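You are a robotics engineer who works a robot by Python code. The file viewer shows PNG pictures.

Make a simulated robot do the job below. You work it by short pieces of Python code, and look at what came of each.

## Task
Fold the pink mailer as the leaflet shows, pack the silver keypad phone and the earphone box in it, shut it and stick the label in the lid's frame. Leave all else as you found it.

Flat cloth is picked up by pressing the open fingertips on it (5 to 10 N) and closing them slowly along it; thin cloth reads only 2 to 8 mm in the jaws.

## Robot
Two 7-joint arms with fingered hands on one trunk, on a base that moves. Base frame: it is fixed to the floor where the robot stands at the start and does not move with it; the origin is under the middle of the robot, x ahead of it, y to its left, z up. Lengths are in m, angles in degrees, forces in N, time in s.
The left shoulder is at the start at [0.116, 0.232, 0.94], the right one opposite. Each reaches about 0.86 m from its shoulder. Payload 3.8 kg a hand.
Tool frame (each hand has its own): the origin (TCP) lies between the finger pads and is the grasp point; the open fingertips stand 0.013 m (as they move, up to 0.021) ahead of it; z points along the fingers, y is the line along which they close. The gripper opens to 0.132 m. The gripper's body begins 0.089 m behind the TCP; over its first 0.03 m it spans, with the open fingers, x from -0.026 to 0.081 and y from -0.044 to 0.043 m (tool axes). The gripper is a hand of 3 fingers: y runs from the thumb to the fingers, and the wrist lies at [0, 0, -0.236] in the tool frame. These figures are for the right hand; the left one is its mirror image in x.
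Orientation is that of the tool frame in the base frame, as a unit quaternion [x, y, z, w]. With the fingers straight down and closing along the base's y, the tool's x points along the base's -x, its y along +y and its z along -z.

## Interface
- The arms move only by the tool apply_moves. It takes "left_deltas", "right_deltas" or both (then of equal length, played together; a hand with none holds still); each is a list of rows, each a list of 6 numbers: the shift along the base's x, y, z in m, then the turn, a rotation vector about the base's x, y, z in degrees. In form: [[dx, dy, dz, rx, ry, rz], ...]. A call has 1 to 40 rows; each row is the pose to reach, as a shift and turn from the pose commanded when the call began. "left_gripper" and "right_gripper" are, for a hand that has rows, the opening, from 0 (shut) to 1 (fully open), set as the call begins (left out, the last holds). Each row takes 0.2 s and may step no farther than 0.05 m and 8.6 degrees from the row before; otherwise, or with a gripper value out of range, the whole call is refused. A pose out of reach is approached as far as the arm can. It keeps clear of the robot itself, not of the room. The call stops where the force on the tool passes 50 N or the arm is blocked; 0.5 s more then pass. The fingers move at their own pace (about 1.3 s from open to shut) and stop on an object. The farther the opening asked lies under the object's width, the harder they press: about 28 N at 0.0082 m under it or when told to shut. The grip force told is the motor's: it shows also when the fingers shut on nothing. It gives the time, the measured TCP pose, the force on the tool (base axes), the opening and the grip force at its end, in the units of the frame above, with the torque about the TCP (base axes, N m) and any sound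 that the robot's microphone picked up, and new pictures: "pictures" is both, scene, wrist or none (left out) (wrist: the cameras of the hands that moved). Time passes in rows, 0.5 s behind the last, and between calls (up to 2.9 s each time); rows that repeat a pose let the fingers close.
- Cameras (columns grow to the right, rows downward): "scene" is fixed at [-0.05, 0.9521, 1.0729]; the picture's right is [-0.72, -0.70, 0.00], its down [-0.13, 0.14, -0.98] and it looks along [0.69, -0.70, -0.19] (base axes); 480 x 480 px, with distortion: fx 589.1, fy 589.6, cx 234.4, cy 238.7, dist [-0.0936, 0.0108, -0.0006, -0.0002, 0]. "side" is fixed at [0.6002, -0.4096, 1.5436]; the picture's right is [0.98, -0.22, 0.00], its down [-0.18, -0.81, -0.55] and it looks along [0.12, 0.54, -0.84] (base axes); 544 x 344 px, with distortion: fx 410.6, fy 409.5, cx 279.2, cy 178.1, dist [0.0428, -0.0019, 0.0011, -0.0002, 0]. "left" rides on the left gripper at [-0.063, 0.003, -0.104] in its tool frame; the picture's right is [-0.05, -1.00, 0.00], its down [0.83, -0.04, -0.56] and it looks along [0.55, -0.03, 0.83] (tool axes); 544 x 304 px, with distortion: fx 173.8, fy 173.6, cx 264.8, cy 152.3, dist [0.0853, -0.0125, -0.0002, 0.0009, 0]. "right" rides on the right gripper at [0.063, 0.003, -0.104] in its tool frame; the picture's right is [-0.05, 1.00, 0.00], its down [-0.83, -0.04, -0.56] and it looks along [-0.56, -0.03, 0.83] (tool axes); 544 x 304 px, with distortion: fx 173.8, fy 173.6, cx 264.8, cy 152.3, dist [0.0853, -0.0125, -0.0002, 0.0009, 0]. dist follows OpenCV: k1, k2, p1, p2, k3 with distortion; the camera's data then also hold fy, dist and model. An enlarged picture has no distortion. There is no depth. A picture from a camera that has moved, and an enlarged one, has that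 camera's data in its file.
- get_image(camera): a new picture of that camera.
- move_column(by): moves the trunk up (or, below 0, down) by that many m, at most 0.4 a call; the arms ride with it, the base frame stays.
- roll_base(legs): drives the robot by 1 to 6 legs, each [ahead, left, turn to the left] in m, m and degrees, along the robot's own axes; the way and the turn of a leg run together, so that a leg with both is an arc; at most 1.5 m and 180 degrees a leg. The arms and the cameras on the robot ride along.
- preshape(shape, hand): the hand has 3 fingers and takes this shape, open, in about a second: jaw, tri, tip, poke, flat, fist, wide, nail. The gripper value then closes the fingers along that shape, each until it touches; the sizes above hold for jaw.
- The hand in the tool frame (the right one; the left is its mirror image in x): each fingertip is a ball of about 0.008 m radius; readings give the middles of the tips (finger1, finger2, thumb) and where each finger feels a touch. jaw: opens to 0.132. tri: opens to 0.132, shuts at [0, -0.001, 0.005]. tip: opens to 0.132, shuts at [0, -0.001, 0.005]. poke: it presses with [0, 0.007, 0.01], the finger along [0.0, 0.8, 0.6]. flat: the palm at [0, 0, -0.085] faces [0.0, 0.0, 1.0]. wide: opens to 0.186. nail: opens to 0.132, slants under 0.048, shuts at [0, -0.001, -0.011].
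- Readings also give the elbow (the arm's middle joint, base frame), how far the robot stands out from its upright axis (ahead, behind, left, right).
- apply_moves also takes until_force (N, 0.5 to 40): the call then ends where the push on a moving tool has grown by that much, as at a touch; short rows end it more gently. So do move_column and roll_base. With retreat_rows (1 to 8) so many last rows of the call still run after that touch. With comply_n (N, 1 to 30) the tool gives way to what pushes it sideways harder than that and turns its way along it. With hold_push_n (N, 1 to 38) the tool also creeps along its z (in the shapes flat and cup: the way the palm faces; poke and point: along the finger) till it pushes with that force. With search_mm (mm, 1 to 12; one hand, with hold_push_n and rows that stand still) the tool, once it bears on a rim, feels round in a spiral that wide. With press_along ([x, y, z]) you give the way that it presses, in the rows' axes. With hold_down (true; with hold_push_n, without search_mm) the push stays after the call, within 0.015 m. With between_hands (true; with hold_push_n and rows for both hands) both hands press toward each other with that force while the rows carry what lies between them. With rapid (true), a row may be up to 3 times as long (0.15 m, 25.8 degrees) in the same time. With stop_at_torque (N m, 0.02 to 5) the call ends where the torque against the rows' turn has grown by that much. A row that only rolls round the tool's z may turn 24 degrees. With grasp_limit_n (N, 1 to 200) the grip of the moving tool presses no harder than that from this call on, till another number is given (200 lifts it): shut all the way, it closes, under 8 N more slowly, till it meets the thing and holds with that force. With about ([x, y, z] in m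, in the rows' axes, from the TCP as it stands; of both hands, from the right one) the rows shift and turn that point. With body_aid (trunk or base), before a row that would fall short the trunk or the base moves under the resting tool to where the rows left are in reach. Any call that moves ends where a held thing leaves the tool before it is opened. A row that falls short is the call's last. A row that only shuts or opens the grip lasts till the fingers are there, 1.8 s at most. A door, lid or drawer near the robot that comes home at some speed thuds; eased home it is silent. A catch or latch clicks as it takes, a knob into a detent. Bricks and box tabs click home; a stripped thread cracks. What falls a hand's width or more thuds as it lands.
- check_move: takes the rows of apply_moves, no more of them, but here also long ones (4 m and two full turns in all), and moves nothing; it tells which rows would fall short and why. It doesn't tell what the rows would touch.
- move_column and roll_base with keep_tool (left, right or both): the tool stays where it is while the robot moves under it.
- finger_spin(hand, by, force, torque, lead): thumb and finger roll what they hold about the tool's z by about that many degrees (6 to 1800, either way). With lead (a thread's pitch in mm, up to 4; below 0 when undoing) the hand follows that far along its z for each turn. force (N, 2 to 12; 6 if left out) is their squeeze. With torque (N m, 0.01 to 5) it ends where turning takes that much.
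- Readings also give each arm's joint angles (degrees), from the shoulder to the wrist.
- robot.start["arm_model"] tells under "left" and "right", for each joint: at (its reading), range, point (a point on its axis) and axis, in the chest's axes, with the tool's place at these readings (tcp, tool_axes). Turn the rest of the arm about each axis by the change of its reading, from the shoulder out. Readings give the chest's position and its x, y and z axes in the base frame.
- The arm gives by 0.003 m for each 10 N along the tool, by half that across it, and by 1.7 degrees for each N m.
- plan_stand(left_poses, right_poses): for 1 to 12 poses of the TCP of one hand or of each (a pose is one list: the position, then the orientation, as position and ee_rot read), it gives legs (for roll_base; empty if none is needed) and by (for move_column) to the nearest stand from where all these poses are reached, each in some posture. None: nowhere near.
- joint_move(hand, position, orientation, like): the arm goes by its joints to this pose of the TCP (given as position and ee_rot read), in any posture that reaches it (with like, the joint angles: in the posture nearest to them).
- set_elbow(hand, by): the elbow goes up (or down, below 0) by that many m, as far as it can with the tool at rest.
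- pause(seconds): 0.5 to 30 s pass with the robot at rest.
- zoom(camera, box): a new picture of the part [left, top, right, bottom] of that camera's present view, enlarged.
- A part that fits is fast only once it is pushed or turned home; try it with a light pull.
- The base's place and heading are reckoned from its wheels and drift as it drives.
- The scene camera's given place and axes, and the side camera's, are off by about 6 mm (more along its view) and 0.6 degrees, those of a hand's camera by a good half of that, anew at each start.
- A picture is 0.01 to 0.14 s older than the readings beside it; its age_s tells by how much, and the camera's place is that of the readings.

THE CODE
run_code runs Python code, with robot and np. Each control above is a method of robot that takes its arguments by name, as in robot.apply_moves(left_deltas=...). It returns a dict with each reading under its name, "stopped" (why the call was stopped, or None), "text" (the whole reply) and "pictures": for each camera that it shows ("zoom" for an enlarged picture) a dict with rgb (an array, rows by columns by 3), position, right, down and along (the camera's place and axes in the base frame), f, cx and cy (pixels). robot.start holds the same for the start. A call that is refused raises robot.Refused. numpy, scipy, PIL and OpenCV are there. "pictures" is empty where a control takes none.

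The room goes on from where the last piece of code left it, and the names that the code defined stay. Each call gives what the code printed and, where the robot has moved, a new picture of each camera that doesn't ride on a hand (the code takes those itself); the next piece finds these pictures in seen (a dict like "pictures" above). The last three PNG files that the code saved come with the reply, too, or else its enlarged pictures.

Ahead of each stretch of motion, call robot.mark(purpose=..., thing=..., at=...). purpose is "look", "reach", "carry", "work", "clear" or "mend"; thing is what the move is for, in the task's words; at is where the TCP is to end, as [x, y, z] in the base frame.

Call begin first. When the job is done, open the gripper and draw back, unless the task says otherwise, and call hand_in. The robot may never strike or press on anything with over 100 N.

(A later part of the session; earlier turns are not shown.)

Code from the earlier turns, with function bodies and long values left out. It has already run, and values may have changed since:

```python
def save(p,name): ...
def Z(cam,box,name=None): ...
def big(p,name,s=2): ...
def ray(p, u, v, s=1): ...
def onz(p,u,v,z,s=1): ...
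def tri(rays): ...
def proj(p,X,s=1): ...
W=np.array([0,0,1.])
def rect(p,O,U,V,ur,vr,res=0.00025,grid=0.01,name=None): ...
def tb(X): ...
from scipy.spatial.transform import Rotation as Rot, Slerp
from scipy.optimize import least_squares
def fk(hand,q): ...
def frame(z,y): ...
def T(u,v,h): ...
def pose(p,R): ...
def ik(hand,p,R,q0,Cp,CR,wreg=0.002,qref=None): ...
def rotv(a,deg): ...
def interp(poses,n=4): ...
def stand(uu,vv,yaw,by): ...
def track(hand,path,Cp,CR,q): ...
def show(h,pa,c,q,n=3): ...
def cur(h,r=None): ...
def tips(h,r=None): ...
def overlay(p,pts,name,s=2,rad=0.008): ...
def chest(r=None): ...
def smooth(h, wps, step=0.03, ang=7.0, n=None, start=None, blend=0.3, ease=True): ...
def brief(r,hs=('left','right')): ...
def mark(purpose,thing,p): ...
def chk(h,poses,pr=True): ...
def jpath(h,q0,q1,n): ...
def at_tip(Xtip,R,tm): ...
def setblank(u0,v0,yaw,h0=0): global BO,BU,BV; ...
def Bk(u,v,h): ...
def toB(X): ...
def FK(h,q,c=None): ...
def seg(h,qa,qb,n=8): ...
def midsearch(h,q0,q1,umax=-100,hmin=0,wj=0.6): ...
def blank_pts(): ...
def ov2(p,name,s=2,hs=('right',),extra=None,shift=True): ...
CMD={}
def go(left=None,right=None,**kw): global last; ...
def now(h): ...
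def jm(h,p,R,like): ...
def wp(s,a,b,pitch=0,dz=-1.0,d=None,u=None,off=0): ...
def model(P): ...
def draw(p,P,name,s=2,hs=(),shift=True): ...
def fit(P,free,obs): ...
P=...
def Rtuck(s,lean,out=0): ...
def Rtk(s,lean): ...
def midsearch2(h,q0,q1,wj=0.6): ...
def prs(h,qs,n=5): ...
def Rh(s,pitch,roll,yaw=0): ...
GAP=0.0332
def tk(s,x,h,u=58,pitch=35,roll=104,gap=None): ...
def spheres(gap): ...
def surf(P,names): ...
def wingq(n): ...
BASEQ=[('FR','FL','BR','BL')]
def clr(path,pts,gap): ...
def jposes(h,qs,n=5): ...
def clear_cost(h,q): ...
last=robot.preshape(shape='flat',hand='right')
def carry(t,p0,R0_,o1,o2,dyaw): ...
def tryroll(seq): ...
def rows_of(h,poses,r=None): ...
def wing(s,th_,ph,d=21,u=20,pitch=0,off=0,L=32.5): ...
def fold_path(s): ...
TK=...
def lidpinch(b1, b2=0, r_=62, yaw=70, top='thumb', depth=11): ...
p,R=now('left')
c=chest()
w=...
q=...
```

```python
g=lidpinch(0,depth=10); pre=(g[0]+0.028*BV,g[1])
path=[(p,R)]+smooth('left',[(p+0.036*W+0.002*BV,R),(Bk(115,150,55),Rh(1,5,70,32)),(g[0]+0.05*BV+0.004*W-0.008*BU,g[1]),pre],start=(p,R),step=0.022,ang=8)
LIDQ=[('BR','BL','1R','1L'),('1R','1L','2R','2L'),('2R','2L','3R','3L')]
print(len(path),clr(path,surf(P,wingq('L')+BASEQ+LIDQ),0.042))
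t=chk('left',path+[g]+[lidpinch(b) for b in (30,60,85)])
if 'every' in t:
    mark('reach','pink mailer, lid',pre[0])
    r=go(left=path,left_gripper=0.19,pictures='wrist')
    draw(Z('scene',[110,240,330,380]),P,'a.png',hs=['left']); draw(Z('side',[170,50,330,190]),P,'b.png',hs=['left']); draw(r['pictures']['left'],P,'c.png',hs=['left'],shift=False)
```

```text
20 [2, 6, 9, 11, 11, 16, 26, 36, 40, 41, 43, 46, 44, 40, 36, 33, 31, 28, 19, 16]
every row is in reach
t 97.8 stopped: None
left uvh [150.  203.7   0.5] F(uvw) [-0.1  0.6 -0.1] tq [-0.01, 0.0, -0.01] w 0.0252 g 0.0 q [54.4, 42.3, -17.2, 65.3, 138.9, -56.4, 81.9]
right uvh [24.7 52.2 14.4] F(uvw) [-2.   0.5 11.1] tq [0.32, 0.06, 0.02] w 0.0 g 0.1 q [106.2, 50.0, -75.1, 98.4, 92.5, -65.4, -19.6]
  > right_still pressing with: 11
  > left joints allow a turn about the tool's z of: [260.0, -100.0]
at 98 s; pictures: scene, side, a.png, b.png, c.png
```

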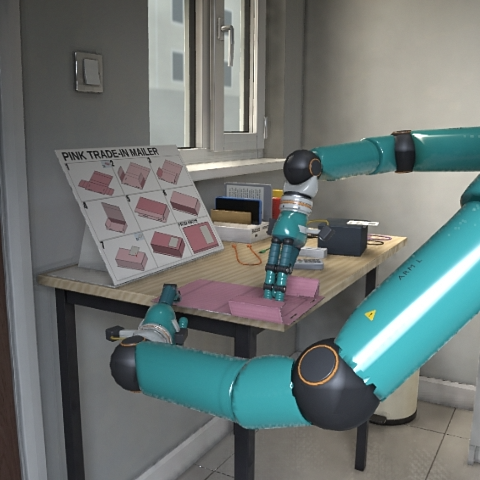

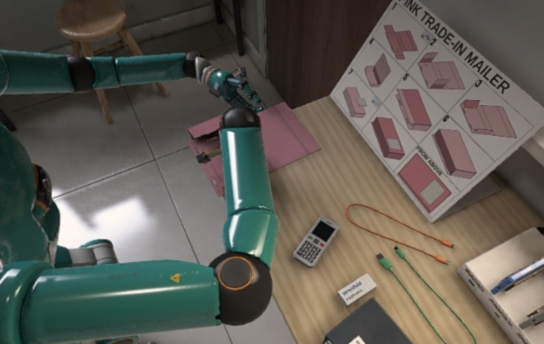

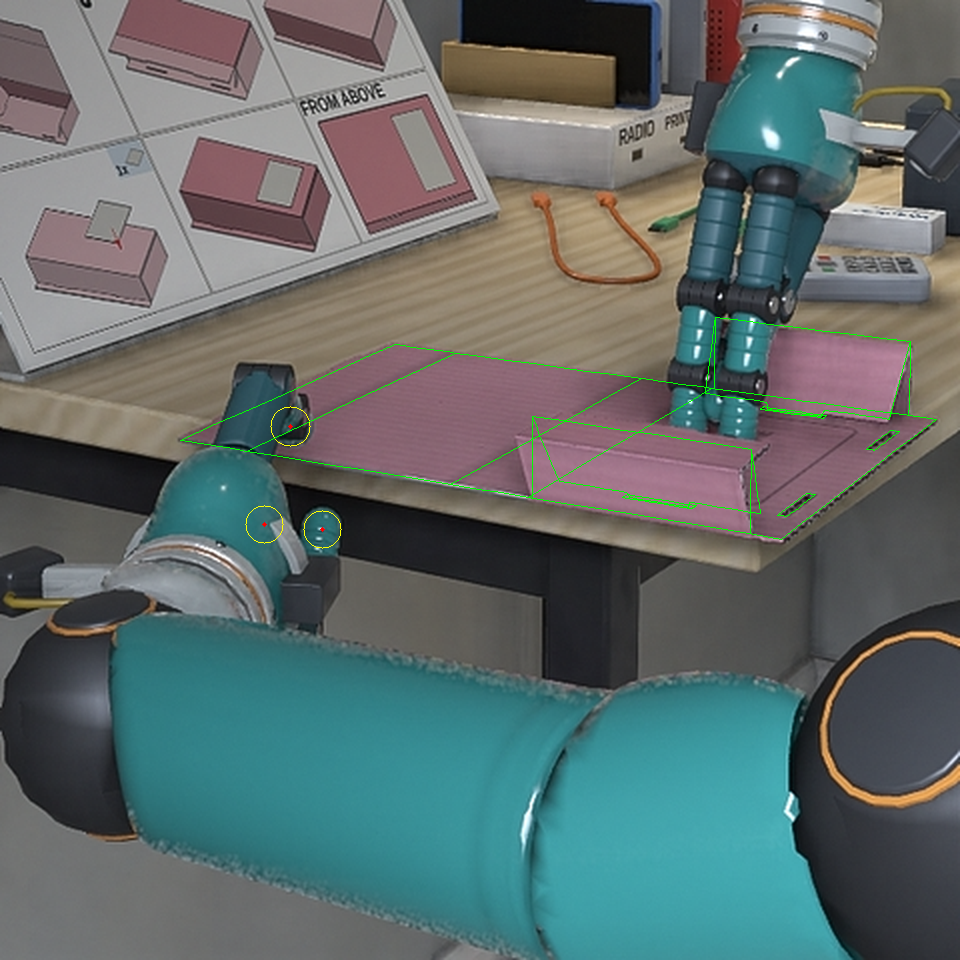

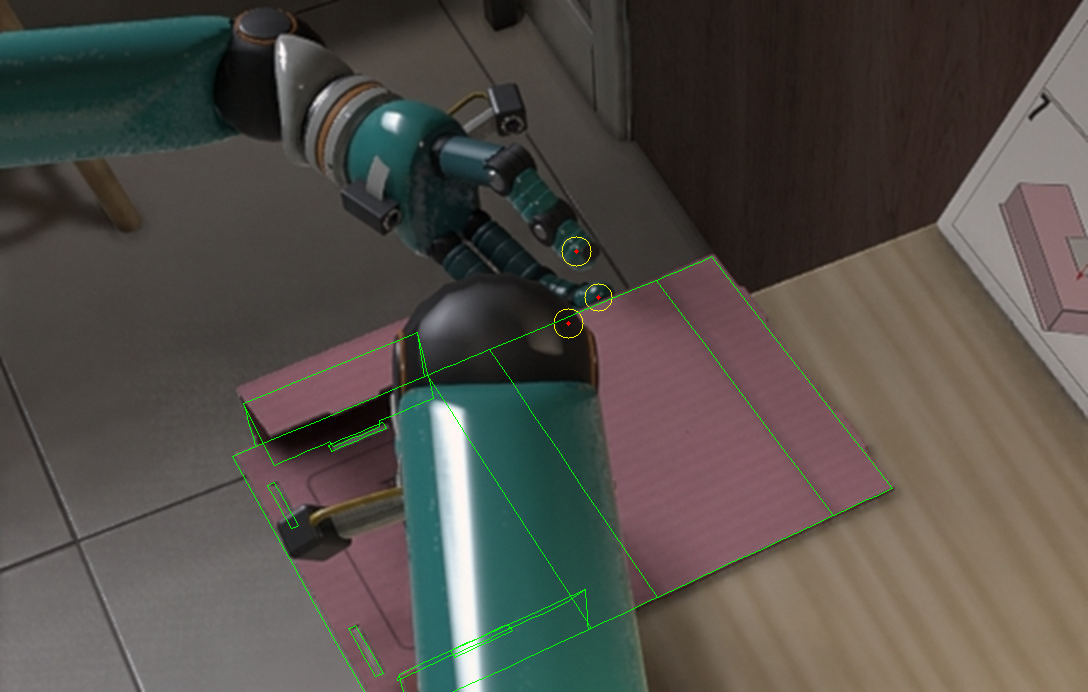

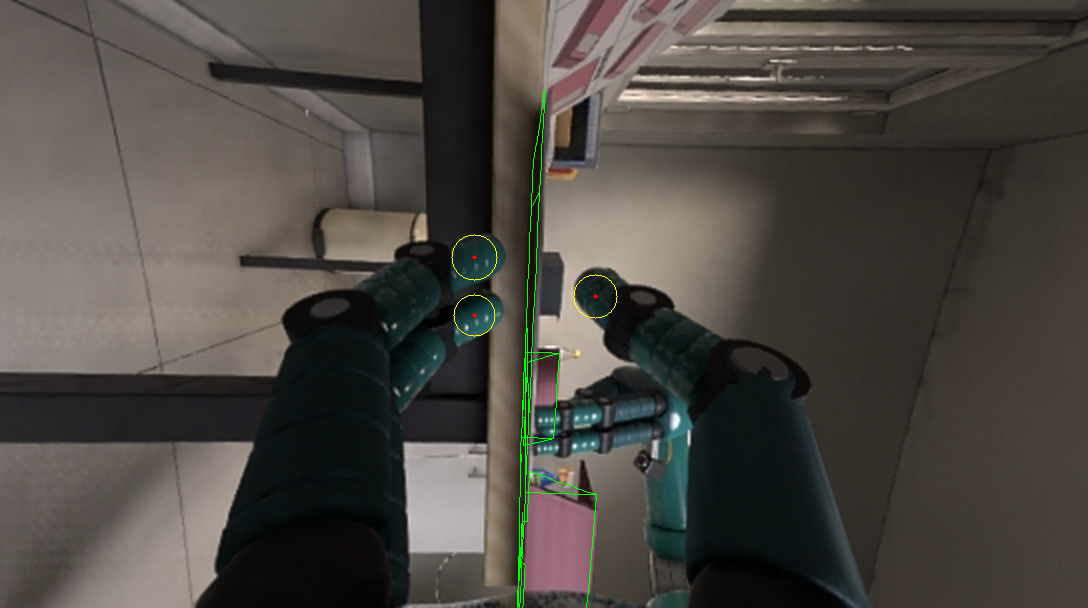

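```python
A=Z('scene',[220,270,330,345]); big(A,'a.png'); big(Z('right',[110,50,250,190]),'b.png'); big(Z('right',[330,0,510,170]),'c.png')
```

```text
at 98 s; pictures: a.png, b.png, c.png
```

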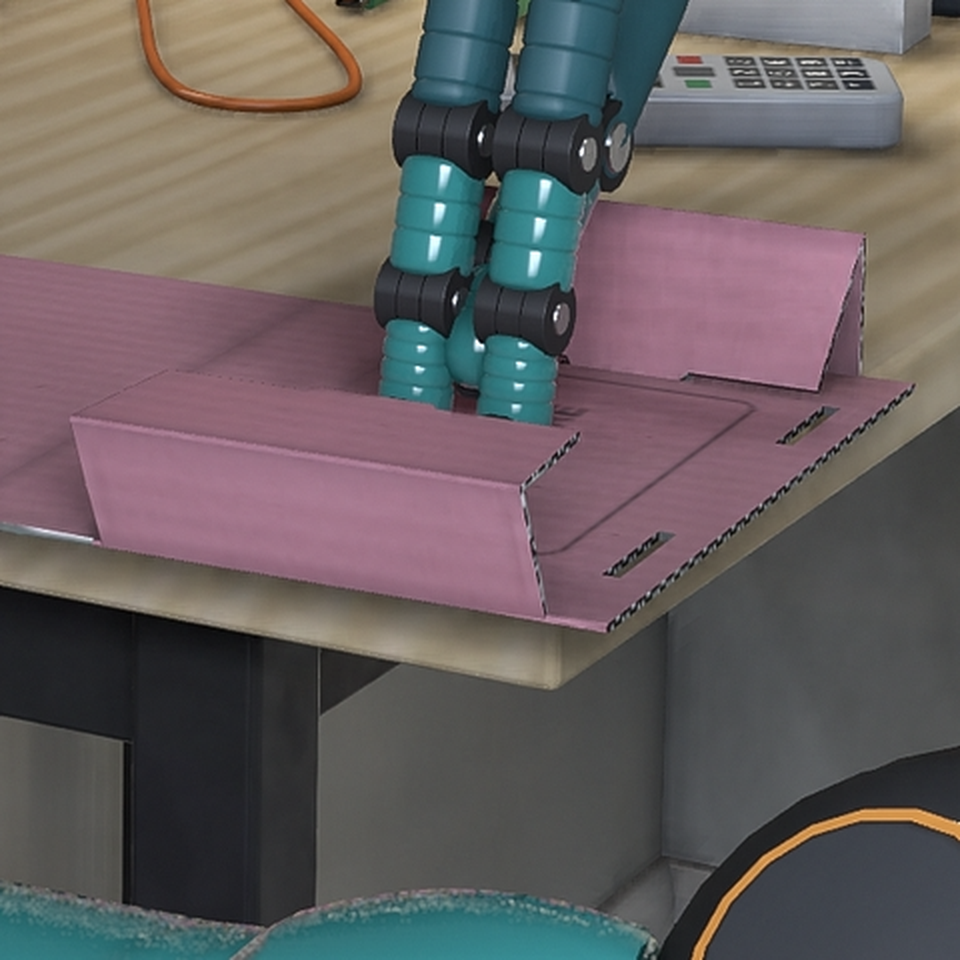

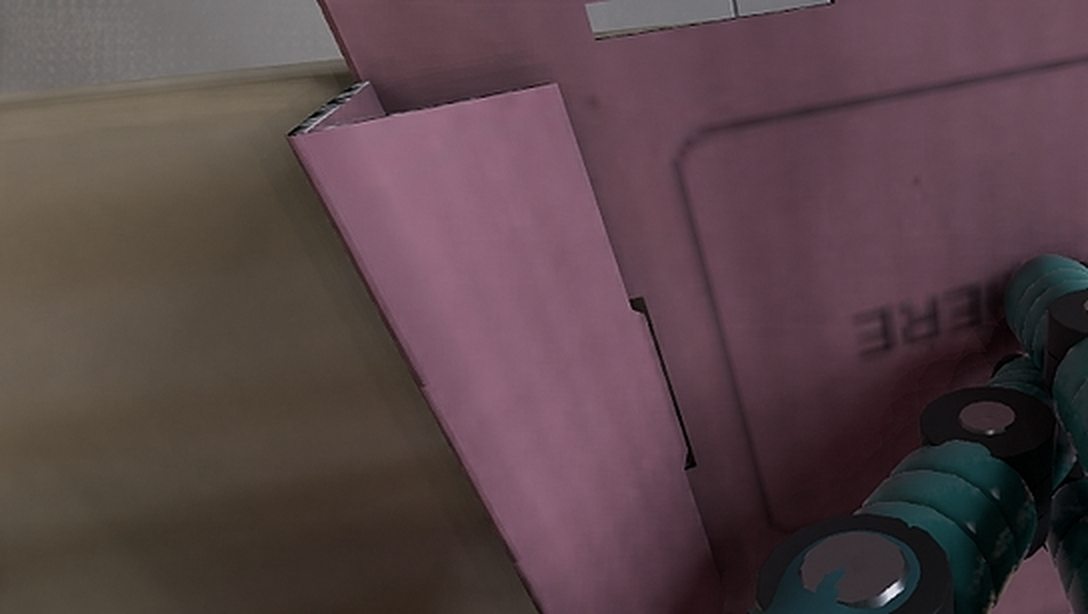

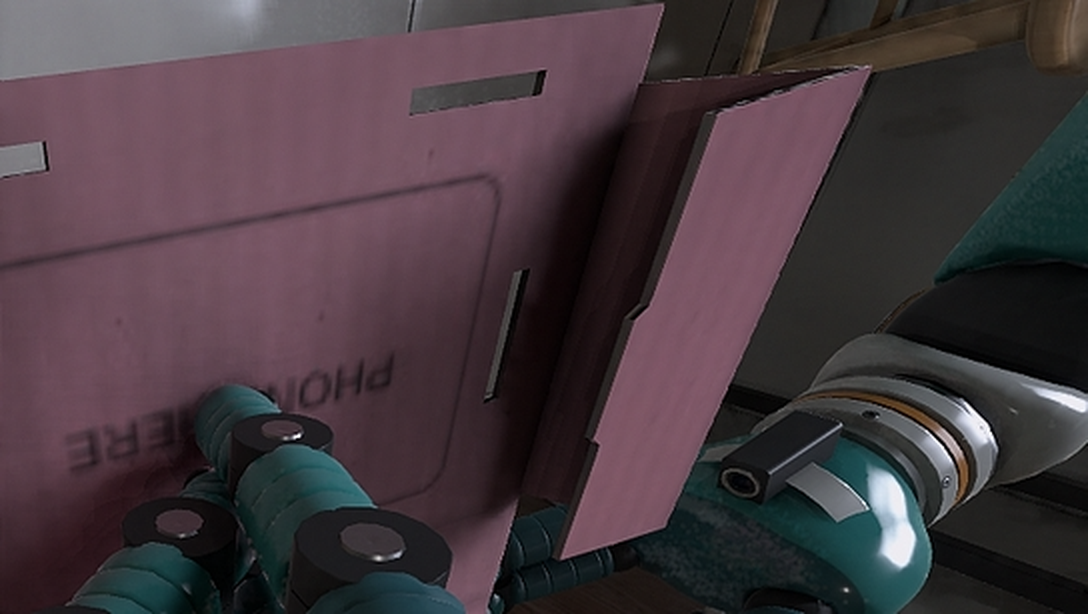

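```python
P=fit(P,['thL','phL'],[(A,2,'Lr0',(524,487)),(A,2,'Lt0',(579,434)),(A,2,'Lr1',(73,418)),(A,2,'Lt1',(166,372))])
p,R=now('left')
path=smooth('left',[(Bk(150,150,45),Rh(1,5,55,42)),(Bk(75,112,66),Rh(1,14,90,10)),TK(12,56)],start=(p,R),step=0.025,ang=8)
cl=clr(path,surf(P,wingq('L')+BASEQ+LIDQ),0.034); print(len(path),cl)
tuck=[TK(x,h) for x,h in ((14,48),(17,41),(20,34),(23,28),(24.8,23),(25.2,19),(25,16),(24.6,14))]
t=chk('left',path+tuck)
if 'every' in t and min(cl)>1:
    mark('mend','pink mailer, left wall',tuck[-1][0])
    r=go(left=path+tuck,left_gripper=0.133); print([toB(t) for t in tips('left')], r['left_joint angles'])
    big(Z('right',[335,60,425,150]),'a.png'); big(Z('left',[245,140,335,230]),'b.png')
```

```text
{'u0': -42.7, 'v0': 82, 'yaw': 3.4, 'thR': 90, 'phR': 151, 'thL': 64.7, 'phL': 117.3} res mm [-2.3 -1.6 -1.7 -0.3 -1.  -1.3 -0.2  0.2]
16 [13, 15, 20, 26, 33, 41, 43, 40, 33, 27, 22, 22, 24, 20, 13, 10]
every row is in reach
t 102.8 stopped: stopped in row 23 (left hand): the held thing left the tool; the commanded pose is now the measured one
left uvh [  8.1 169.5  30.9] F(uvw) [-0.5  6.3  3.6] tq [0.21, 0.04, 0.06] w 0.018 g 10.8 q [55.9, 41.9, -56.7, 136.6, 154.9, 99.7, -23.0]
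right uvh [25.7 50.5 15. ] F(uvw) [ 0.3 -1.7 11.9] tq [0.34, 0.05, 0.01] w 0.0 g 0.1 q [106.1, 50.1, -75.2, 98.4, 92.3, -65.4, -19.6]
  > left_touch: [-, [0.0159, 0.0274, 0.014], [0.0054, -0.0092, 0.0074]]
  > right_still pressing with: 11
  > left joints allow a turn about the tool's z of: [160.0, -170.0]
  > stopped in row 23 (left hand): the held thing left the tool; the commanded pose is now the measured one
[array([65.036 , 91.583 , 40.9398]), array([ 61.45  , 112.6301,  18.6901]), array([58.1308, 77.6487, 27.9469])] [55.9, 41.9, -56.7, 136.6, 154.9, 99.7, -23.0]
at 103 s; pictures: scene, side, a.png, b.png
```

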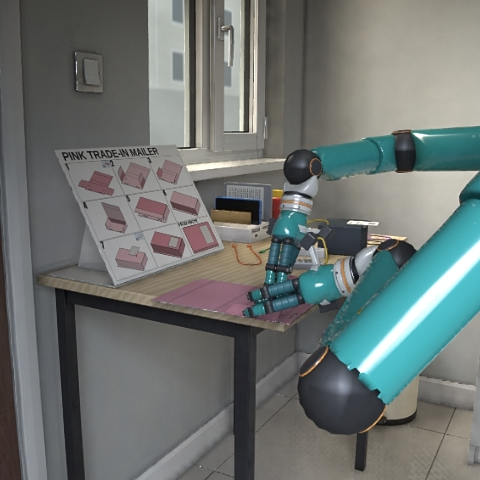

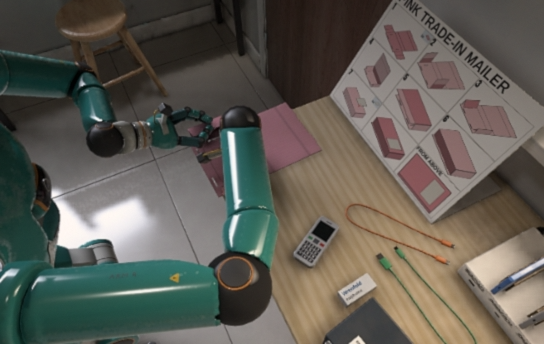

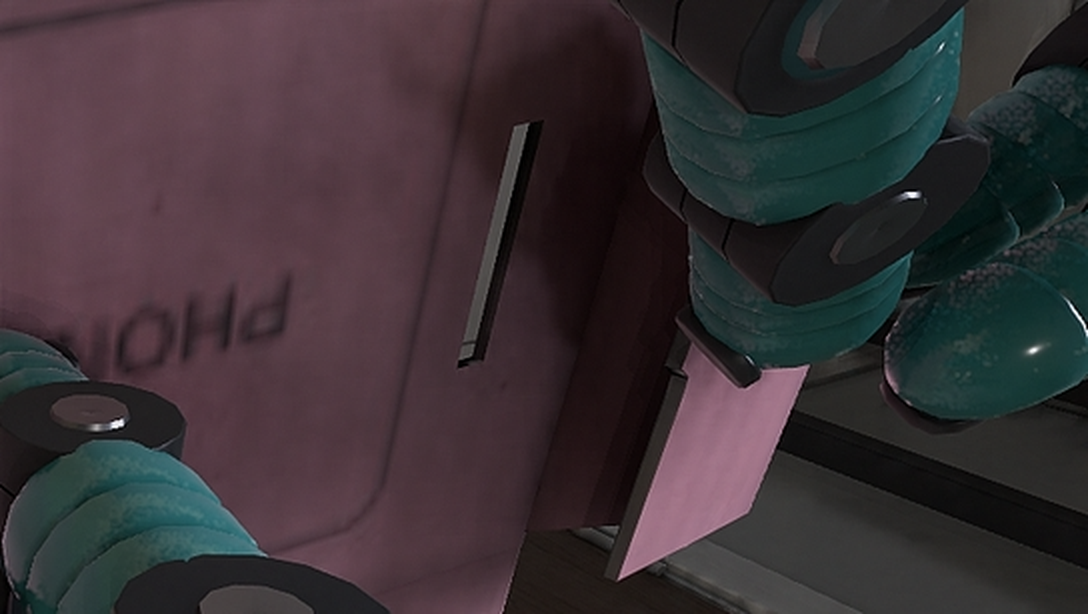

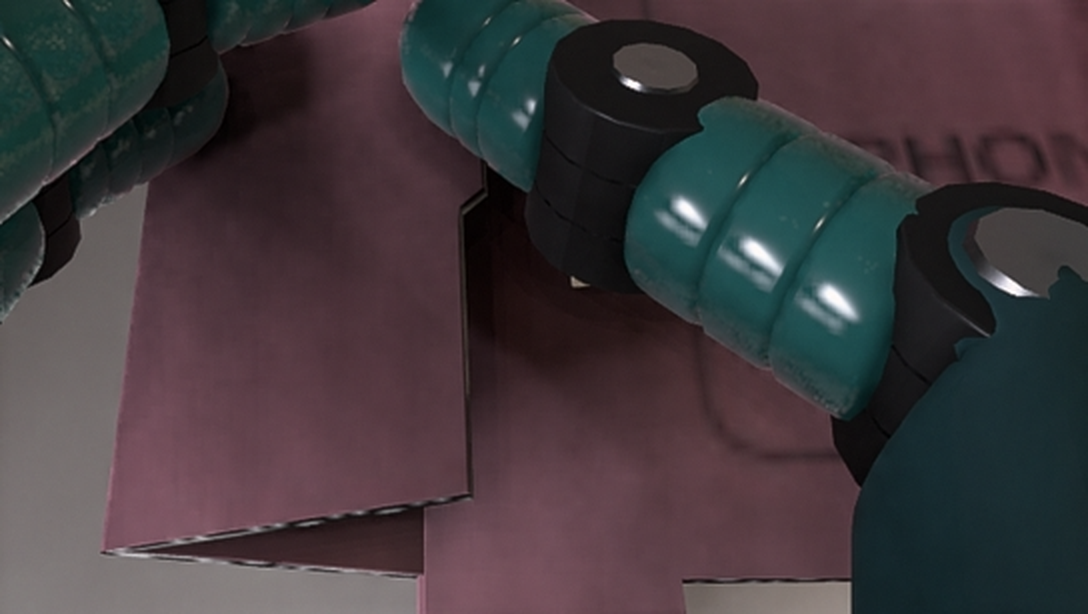

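```python
CMD.pop('left',None); p,R=cur('left')
G2=0.053
tg=TK(10,58,gap=G2)
mark('mend','pink mailer, left wall',tg[0])
r=go(left=smooth('left',[(p+0.018*W+0.003*BV,R),tg],step=0.012),left_gripper=0.283); print([toB(t) for t in tips('left')])
A=Z('scene',[200,260,320,345]); big(A,'a.png'); Lc=robot.get_image(camera='left')['pictures']['left']; big(Lc,'b.png'); big(robot.get_image(camera='right')['pictures']['right'],'c.png')
```

```text
t 104.4 stopped: None
left uvh [  5.6 187.2  61.2] F(uvw) [-0.4 -0.2  0.2] tq [0.02, -0.01, -0.02] w 0.0372 g 0.2 q [49.6, 40.9, -44.4, 142.8, 159.0, 96.8, -32.8]
right uvh [25.9 50.5 14.9] F(uvw) [-0.7 -2.4 11.9] tq [0.31, 0.04, 0.0] w 0.0 g 0.0 q [106.2, 50.0, -75.1, 98.3, 92.4, -65.4, -19.7]
  > right_still pressing with: 11
  > left joints allow a turn about the tool's z of: [150.0, -140.0]
[array([ 67.1307, 128.3055,  70.8735]), array([ 58.7092, 131.0094,  48.6615]), array([59.4955, 74.9377, 55.3008])]
at 104 s; pictures: scene, side, a.png, b.png, c.png
```

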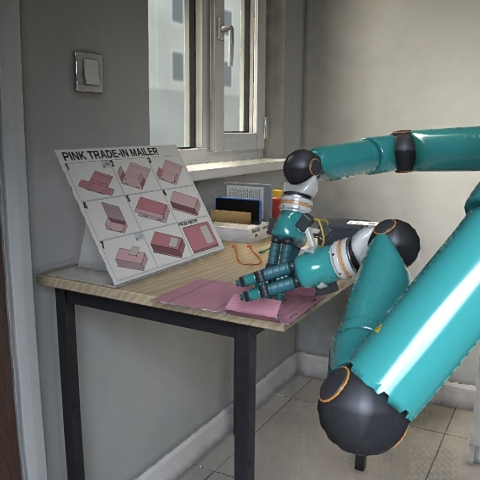

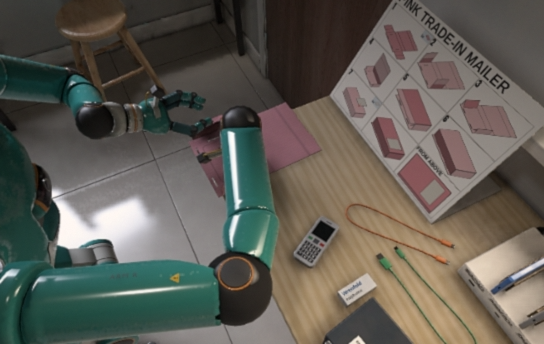

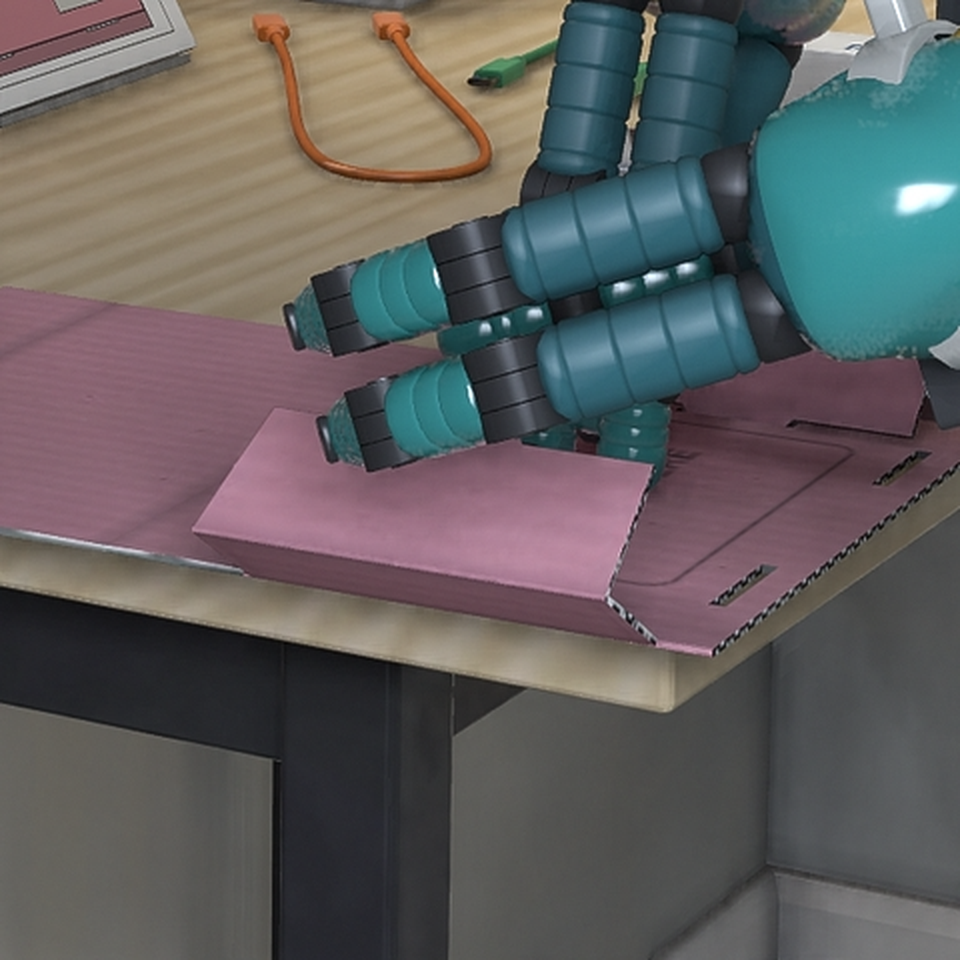

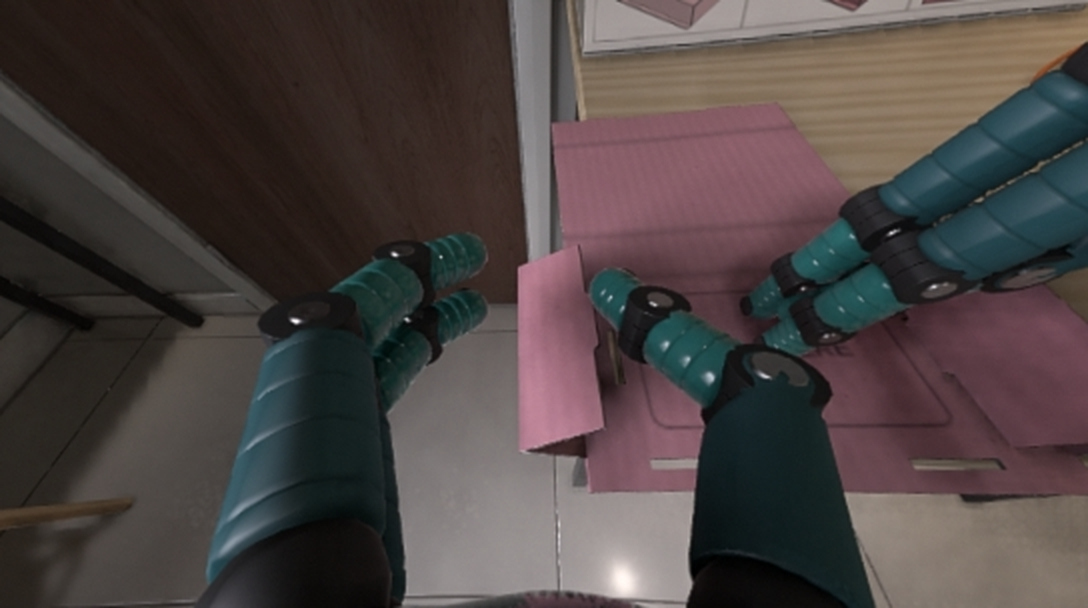

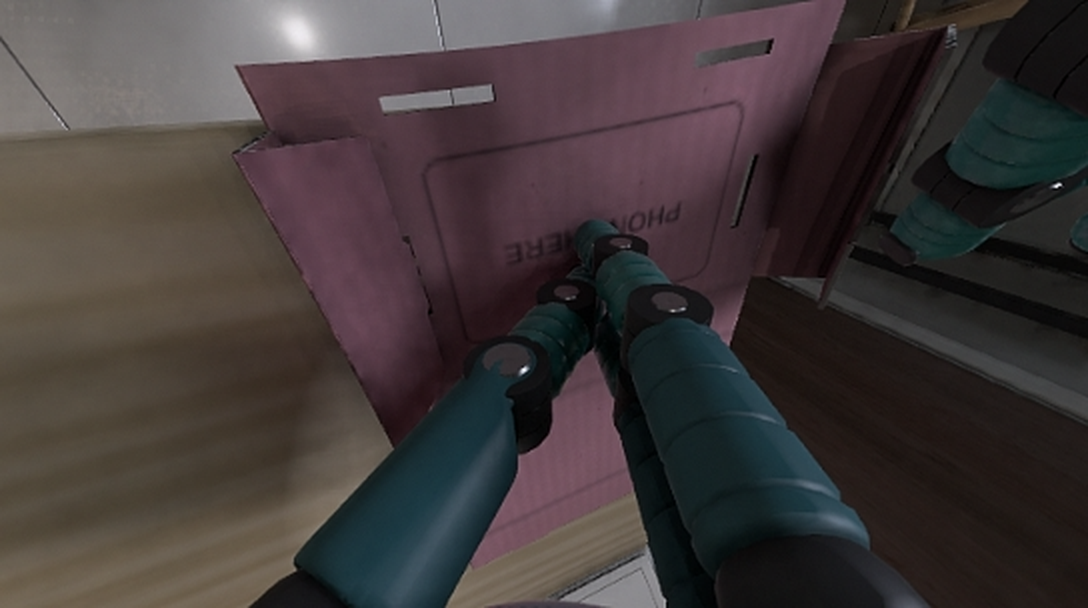

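```python
P=fit(P,['v0','u0','thL','phL'],[(A,2,'Lr0',(609,596)),(A,2,'Lt0',(654,466)),(A,2,'Lr1',(195,529)),(A,2,'Lt1',(277,410)),(A,2,'FL',(713,651)),(A,2,'Lh0',(655,642)),(A,2,'Lf1',(729,604))])
B=Z('side',[160,95,330,215]); draw(B,P,'a.png',3)
def sim2d(path,th_,ph,gaps,verbose=True):
    rest=np.array([th_,ph],float); q=rest.copy(); out=[]
    def geo(q):
        a=np.radians(q[0]);b=np.radians(q[0]+q[1]); r_=32*np.array([-np.cos(a),np.sin(a)]); return r_,r_+38*np.array([-np.cos(b),np.sin(b)])
    def dist(c,a,b):
        t=np.clip((c-a)@(b-a)/((b-a)@(b-a)),0,1); return np.linalg.norm(c-a-t*(b-a))
    dense=interp(path,6); gd=np.interp(np.linspace(0,len(path)-1,len(dense)+1)[1:],range(len(path)),gaps)
    for i,((p,R),g_) in enumerate(zip(dense,gd)):
        cs=[]
        for t,rad in (([0.012,g_/2,0.005],9.6),([-0.012,g_/2,0.005],9.6),([0,-g_/2,0.004],10.4)):
            x=toB(p+R@np.array(t)); cs.append((np.array([88-x[1],x[2]]),rad))
        def f(q):
            r_,t_=geo(q); res=list((q-rest)/30)
            for c_,rad in cs: res+=[3*max(0,rad-dist(c_,np.zeros(2),r_)),3*max(0,rad-dist(c_,r_,t_))]
            res.append(3*max(0,-t_[1]-(1.6 if 16.7<t_[0]<21 else 0))); return res
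        q=least_squares(f,q,diff_step=1e-4).x; rest=np.clip(rest,q-[27,35],q+[27,35])
        if i%6==5: print('th,ph',np.round(q),'tip',np.round(geo(q)[1],1),'balls',[np.round(c_[0]).tolist() for c_ in cs])
def TKr(x,h,roll,gap): return tk(1,x,h,u=60,pitch=22,roll=roll,gap=gap)
seqA=[TKr(10,58,96,G2),TKr(2,56,80,G2),TKr(-2,54,65,G2),TKr(-2,52,55,G2),TKr(10,52,55,G2),TKr(22,50,58,G2),TKr(32,44,66,G2),TKr(38,36,76,G2),TKr(42,26,88,G2),TKr(42,17,96,G2)]
sim2d(seqA,P['thL'],P['phL'],[G2]*len(seqA))
```

```text
{'u0': -43.2, 'v0': 81.0, 'yaw': 3.4, 'thR': 90, 'phR': 151, 'thL': 32.9, 'phL': 116.5} res mm [-0.7 -0.3 -0.2 -0.   0.1 -0.1 -0.2  0.2  0.7 -0.3  0.9 -0.4 -0.6  0.9]
th,ph [ 33. 117.] tip [ 5.8 36.7] balls [[-48.0, 36.0], [-52.0, 58.0], [2.0, 56.0]]
th,ph [ 33. 117.] tip [ 5.8 36.7] balls [[-45.0, 23.0], [-55.0, 43.0], [-2.0, 54.0]]
th,ph [ 33. 117.] tip [ 5.8 36.7] balls [[-39.0, 14.0], [-52.0, 33.0], [-2.0, 52.0]]
th,ph [ 47. 117.] tip [14.6 34.2] balls [[-27.0, 14.0], [-40.0, 33.0], [10.0, 52.0]]
th,ph [ 67. 117.] tip [25.2 27.3] balls [[-17.0, 14.0], [-29.0, 33.0], [22.0, 50.0]]
th,ph [ 82. 117.] tip [31.6 19.5] balls [[-12.0, 13.0], [-21.0, 34.0], [32.0, 44.0]]
th,ph [ 86. 117.] tip [32.9 17.4] balls [[-11.0, 13.0], [-16.0, 35.0], [38.0, 36.0]]
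th,ph [ 86. 117.] tip [32.8 17.4] balls [[-11.0, 13.0], [-11.0, 35.0], [42.0, 26.0]]
th,ph [ 90. 121.] tip [32.7 12.4] balls [[-12.0, 11.0], [-9.0, 33.0], [42.0, 17.0]]
at 104 s; pictures: a.png
```

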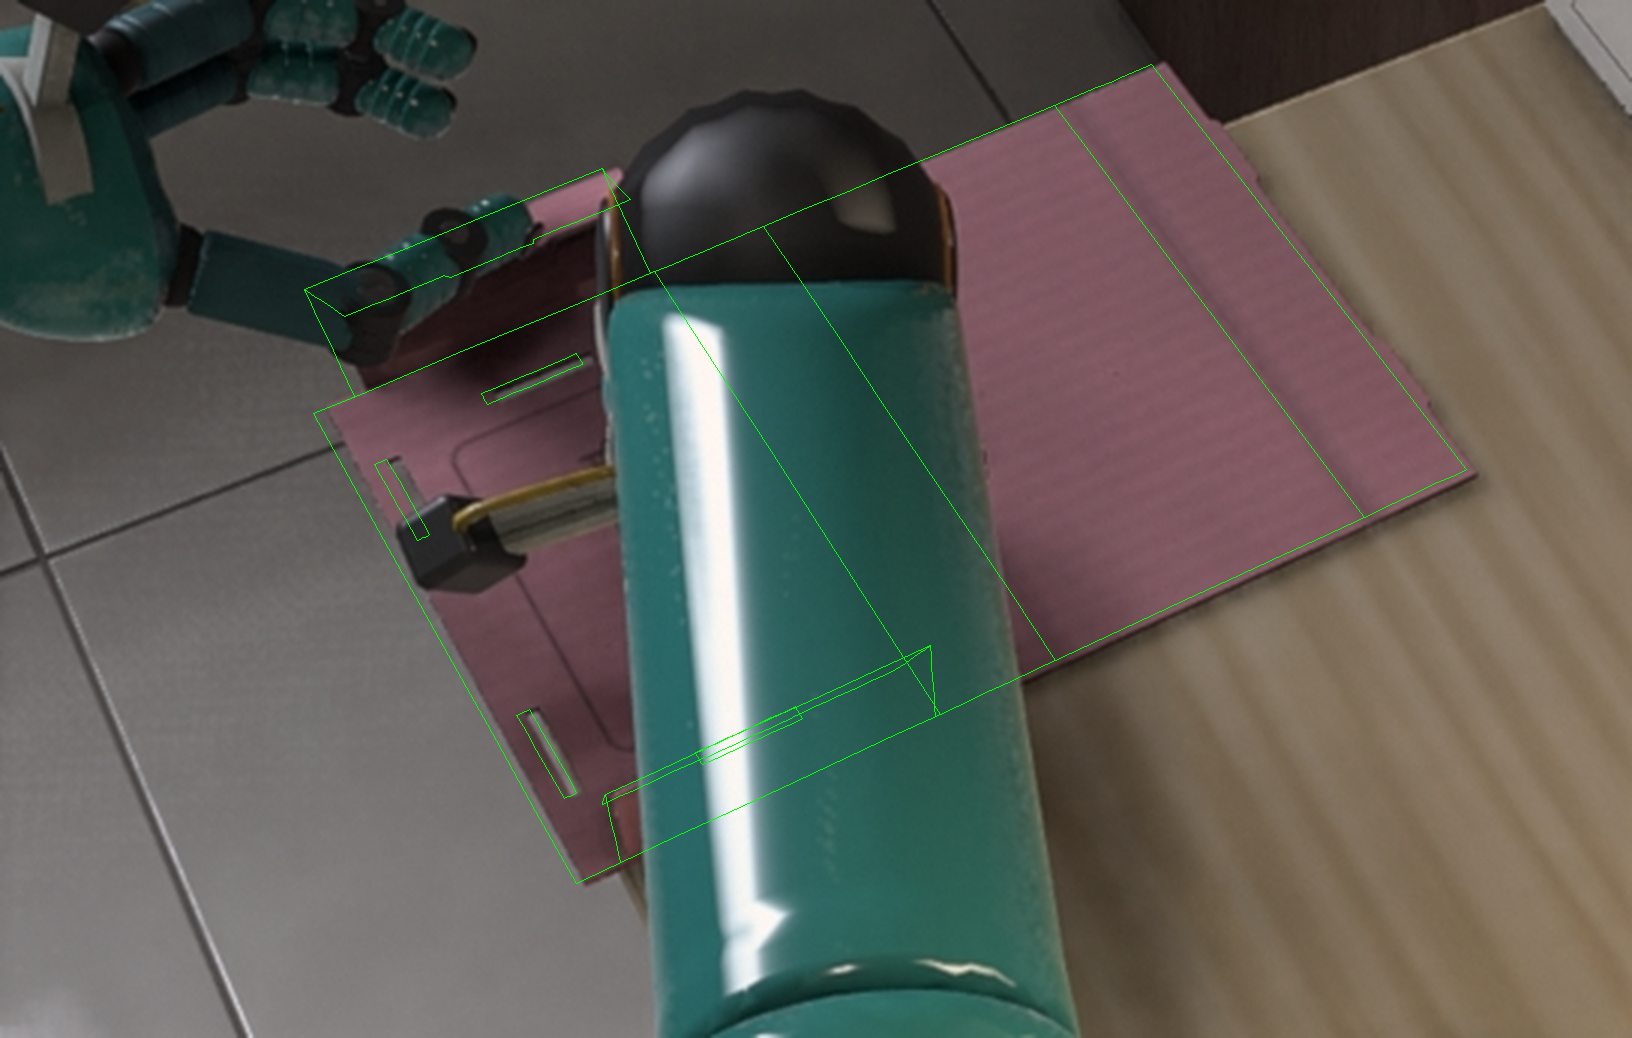

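```python
P.update(u0=-42.3,v0=80.6); setblank(-42.3,80.6,3.4)
seqA=[TKr(5,57,88,G2),TKr(0,56,78,G2),TKr(-3,54,66,G2),TKr(-4,52,56,G2),TKr(8,52,55,G2),TKr(20,51,57,G2)]
seqB=[TKr(13,46,59,GAP),TKr(19,41,67,GAP),TKr(22,34,76,GAP),TKr(24,27,85,GAP),TKr(25,20,93,GAP),TKr(24.5,15,96,GAP)]
sim2d([now('left')]+seqA+seqB,33,117,[G2]*7+[GAP]*6)
chk('left',seqA+seqB)
print(clr(seqB[2:],surf(P,BASEQ),GAP))
```

```text
th,ph [ 33. 117.] tip [ 6.1 36.4] balls [[-48.0, 44.0], [-48.0, 66.0], [5.0, 57.0]]
th,ph [ 33. 117.] tip [ 6.1 36.4] balls [[-49.0, 35.0], [-54.0, 56.0], [0.0, 56.0]]
th,ph [ 33. 117.] tip [ 6.1 36.4] balls [[-47.0, 23.0], [-56.0, 44.0], [-3.0, 54.0]]
th,ph [ 33. 117.] tip [ 6.1 36.4] balls [[-41.0, 15.0], [-55.0, 33.0], [-4.0, 52.0]]
th,ph [ 44. 117.] tip [13.  34.6] balls [[-29.0, 14.0], [-42.0, 33.0], [8.0, 52.0]]
th,ph [ 64. 117.] tip [23.8 28.3] balls [[-18.0, 15.0], [-31.0, 33.0], [20.0, 51.0]]
th,ph [ 91. 117.] tip [34.1 14.2] balls [[-9.0, 20.0], [-22.0, 39.0], [13.0, 46.0]]
th,ph [ 99. 117.] tip [35.7  9.4] balls [[-7.0, 18.0], [-16.0, 39.0], [19.0, 41.0]]
th,ph [ 99. 117.] tip [35.7  9.4] balls [[-7.0, 15.0], [-13.0, 37.0], [22.0, 34.0]]
th,ph [ 97. 127.] tip [31.5  5.4] balls [[-8.0, 13.0], [-10.0, 35.0], [24.0, 27.0]]
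th,ph [ 95. 138.] tip [25.9  1.9] balls [[-9.0, 10.0], [-8.0, 32.0], [25.0, 20.0]]
th,ph [ 94. 144.] tip [22.2 -0.4] balls [[-10.0, 7.0], [-7.0, 29.0], [24.0, 15.0]]
every row is in reach
[7, 5, 3, 2]
at 104 s; pictures: scene, side
```

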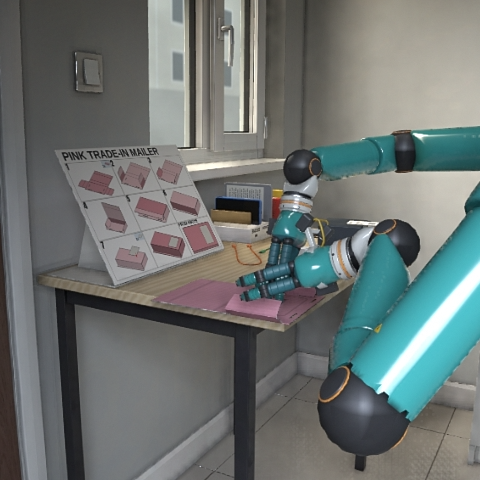

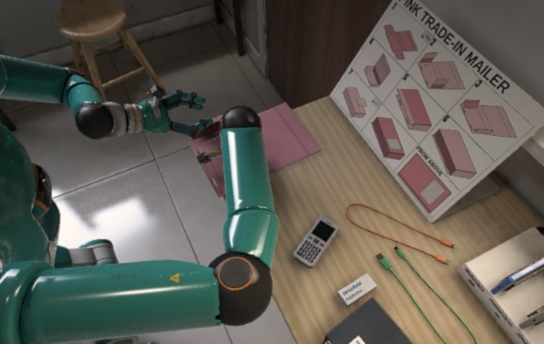

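```python
def densify(start,poses,ang=8.2,step=0.03):
    out=[]; a=start
    for b in poses:
        n=int(np.ceil(max(np.degrees(Rot.from_matrix(b[1]@a[1].T).magnitude())/ang,np.linalg.norm(b[0]-a[0])/step,1)))
        out+=interp([a,b],n); a=b
    return out
seqB=[TKr(12,46,60,GAP),TKr(17.5,41,68,GAP),TKr(21,34,76,GAP),TKr(23.3,27,84,GAP),TKr(24.5,21,91,GAP),TKr(24.5,17,96,GAP),TKr(24.3,14.5,96,GAP)]
mark('mend','pink mailer, left wall',seqB[-1][0])
r=go(left=densify(now('left'),seqA))
if not r['stopped'] and np.linalg.norm(r['left_wrist_force'])<4:
    r=go(left=densify(now('left'),seqB),left_gripper=0.133)
print([toB(t) for t in tips('left')])
big(Z('right',[335,60,425,150]),'a.png'); big(Z('left',[245,140,335,230]),'b.png')
```

```text
t 106.7 stopped: None
left uvh [  1.9 170.7  39.2] F(uvw) [-0.   1.6 -0.1] tq [0.02, -0.02, -0.03] w 0.0379 g 0.1 q [36.4, 24.8, -36.4, 139.0, 148.4, 85.5, -8.6]
right uvh [25.9 50.6 15. ] F(uvw) [-0.1 -2.1 10.7] tq [0.27, 0.01, 0.01] w 0.0 g 0.0 q [106.2, 50.1, -75.1, 98.3, 92.4, -65.5, -19.7]
  > left_touch: [-, [0.0125, 0.0211, 0.0039], -]
  > right_still pressing with: 11
  > left joints allow a turn about the tool's z of: [200.0, -90.0]
t 108.6 stopped: None
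left uvh [  6.7 161.3  18.6] F(uvw) [-1.2  2.8  2. ] tq [0.04, -0.01, 0.01] w 0.0157 g 2.3 q [45.0, 34.2, -46.9, 135.4, 150.6, 90.6, -33.3]
right uvh [26.  50.6 15. ] F(uvw) [-0.9 -1.4 10.9] tq [0.3, 0.0, 0.02] w 0.0 g 0.0 q [106.2, 50.0, -75.1, 98.3, 92.4, -65.4, -19.6]
  > left_touch: [[-0.0048, 0.0254, -0.0042], [0.0074, 0.0171, 0.0048], [0.0069, -0.006, 0.0046]]
  > right_still pressing with: 11
  > left joints allow a turn about the tool's z of: [170.0, -130.0]
[array([64.936 , 88.9194, 26.5089]), array([ 57.4839, 101.6269,   5.9994]), array([58.2914, 70.0772, 15.1633])]
at 109 s; pictures: scene, side, a.png, b.png
```

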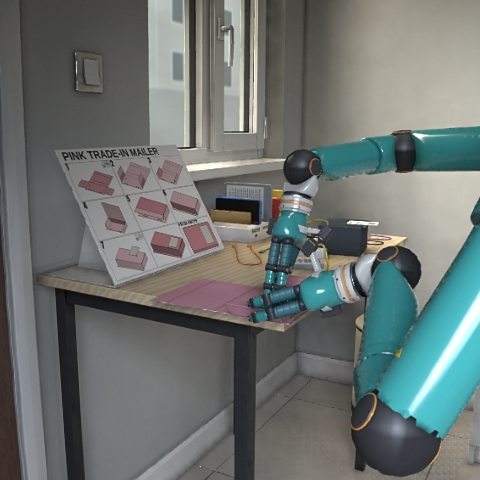

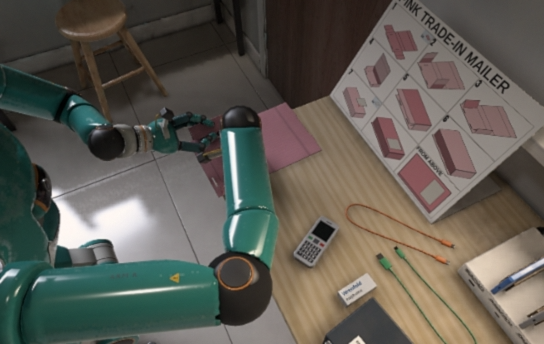

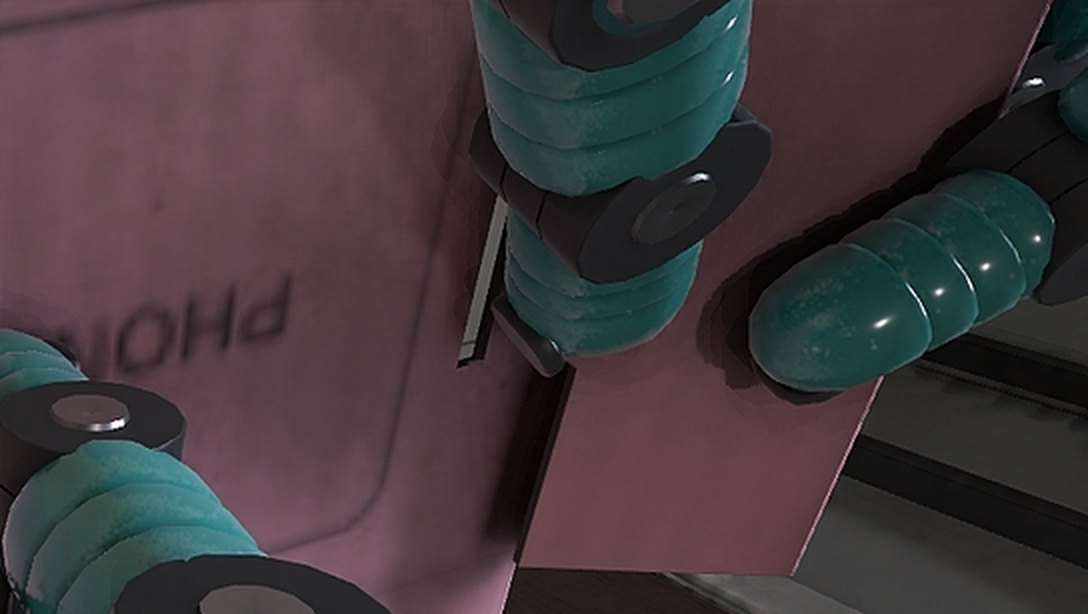

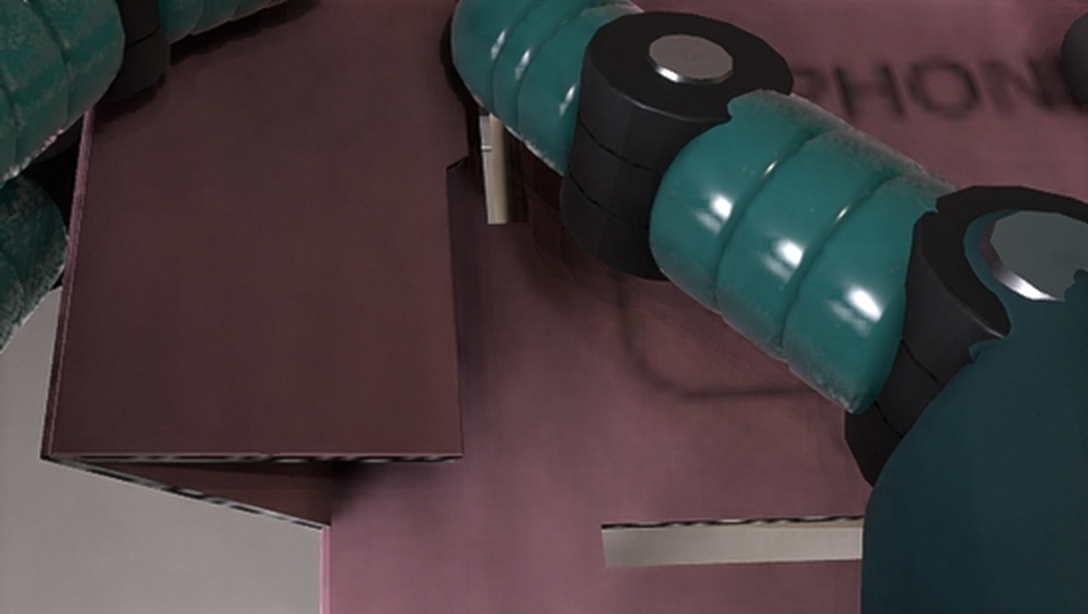

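```python
seq=[TKr(29,20,90,G2),TKr(24,30,80,G2),TKr(14,41,68,G2),TKr(2,50,58,G2),TKr(-5,52,55,G2)]
for p_,R_ in seq: print([np.round([88-toB(p_+R_@np.array(t))[1],toB(p_+R_@np.array(t))[2]]).tolist() for t in ([0.012,G2/2,0.005],[-0.012,G2/2,0.005],[0,-G2/2,0.004])])
mark('mend','pink mailer, left wall',seq[-1][0])
r=go(left=[now('left')]+densify(now('left'),seq),left_gripper=0.283); print([toB(t) for t in tips('left')],r['left_fingertips'])
Lc=robot.get_image(camera='left')['pictures']['left']; Rc=robot.get_image(camera='right')['pictures']['right']; A=Z('scene',[200,260,320,345])
P.update(thL=45,phL=125); draw(A,P,'a.png'); draw(Lc,P,'b.png',shift=False); draw(Rc,P,'c.png',shift=False)
```

```text
[[-24.0, 8.0], [-24.0, 31.0], [29.0, 20.0]]
[[-26.0, 10.0], [-30.0, 32.0], [24.0, 30.0]]
[[-31.0, 12.0], [-40.0, 33.0], [14.0, 41.0]]
[[-37.0, 14.0], [-49.0, 33.0], [2.0, 50.0]]
[[-42.0, 14.0], [-55.0, 33.0], [-5.0, 52.0]]
t 112.0 stopped: None
left uvh [ -2.  195.9  42.4] F(uvw) [-0.1 -0.3 -0.5] tq [0.02, -0.02, 0.01] w 0.0359 g 0.1 q [33.4, 28.2, -32.8, 141.4, 151.7, 83.1, -6.9]
right uvh [26.  50.7 15. ] F(uvw) [-1.2 -1.2 11.8] tq [0.32, 0.06, 0.03] w 0.0 g 0.1 q [106.2, 50.0, -75.1, 98.3, 92.4, -65.4, -19.7]
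  > right_still pressing with: 11
  > left joints allow a turn about the tool's z of: [210.0, -90.0]
[array([ 53.123 , 143.2525,  32.7785]), array([ 45.0541, 129.3412,  14.1547]), array([59.3806, 90.3594, 53.4456])] [[-0.0125, 0.0276, 0.0056], [0.0121, 0.028, 0.0052], [0.0006, -0.028, 0.0046]]
at 112 s; pictures: scene, side, a.png, b.png, c.png
```

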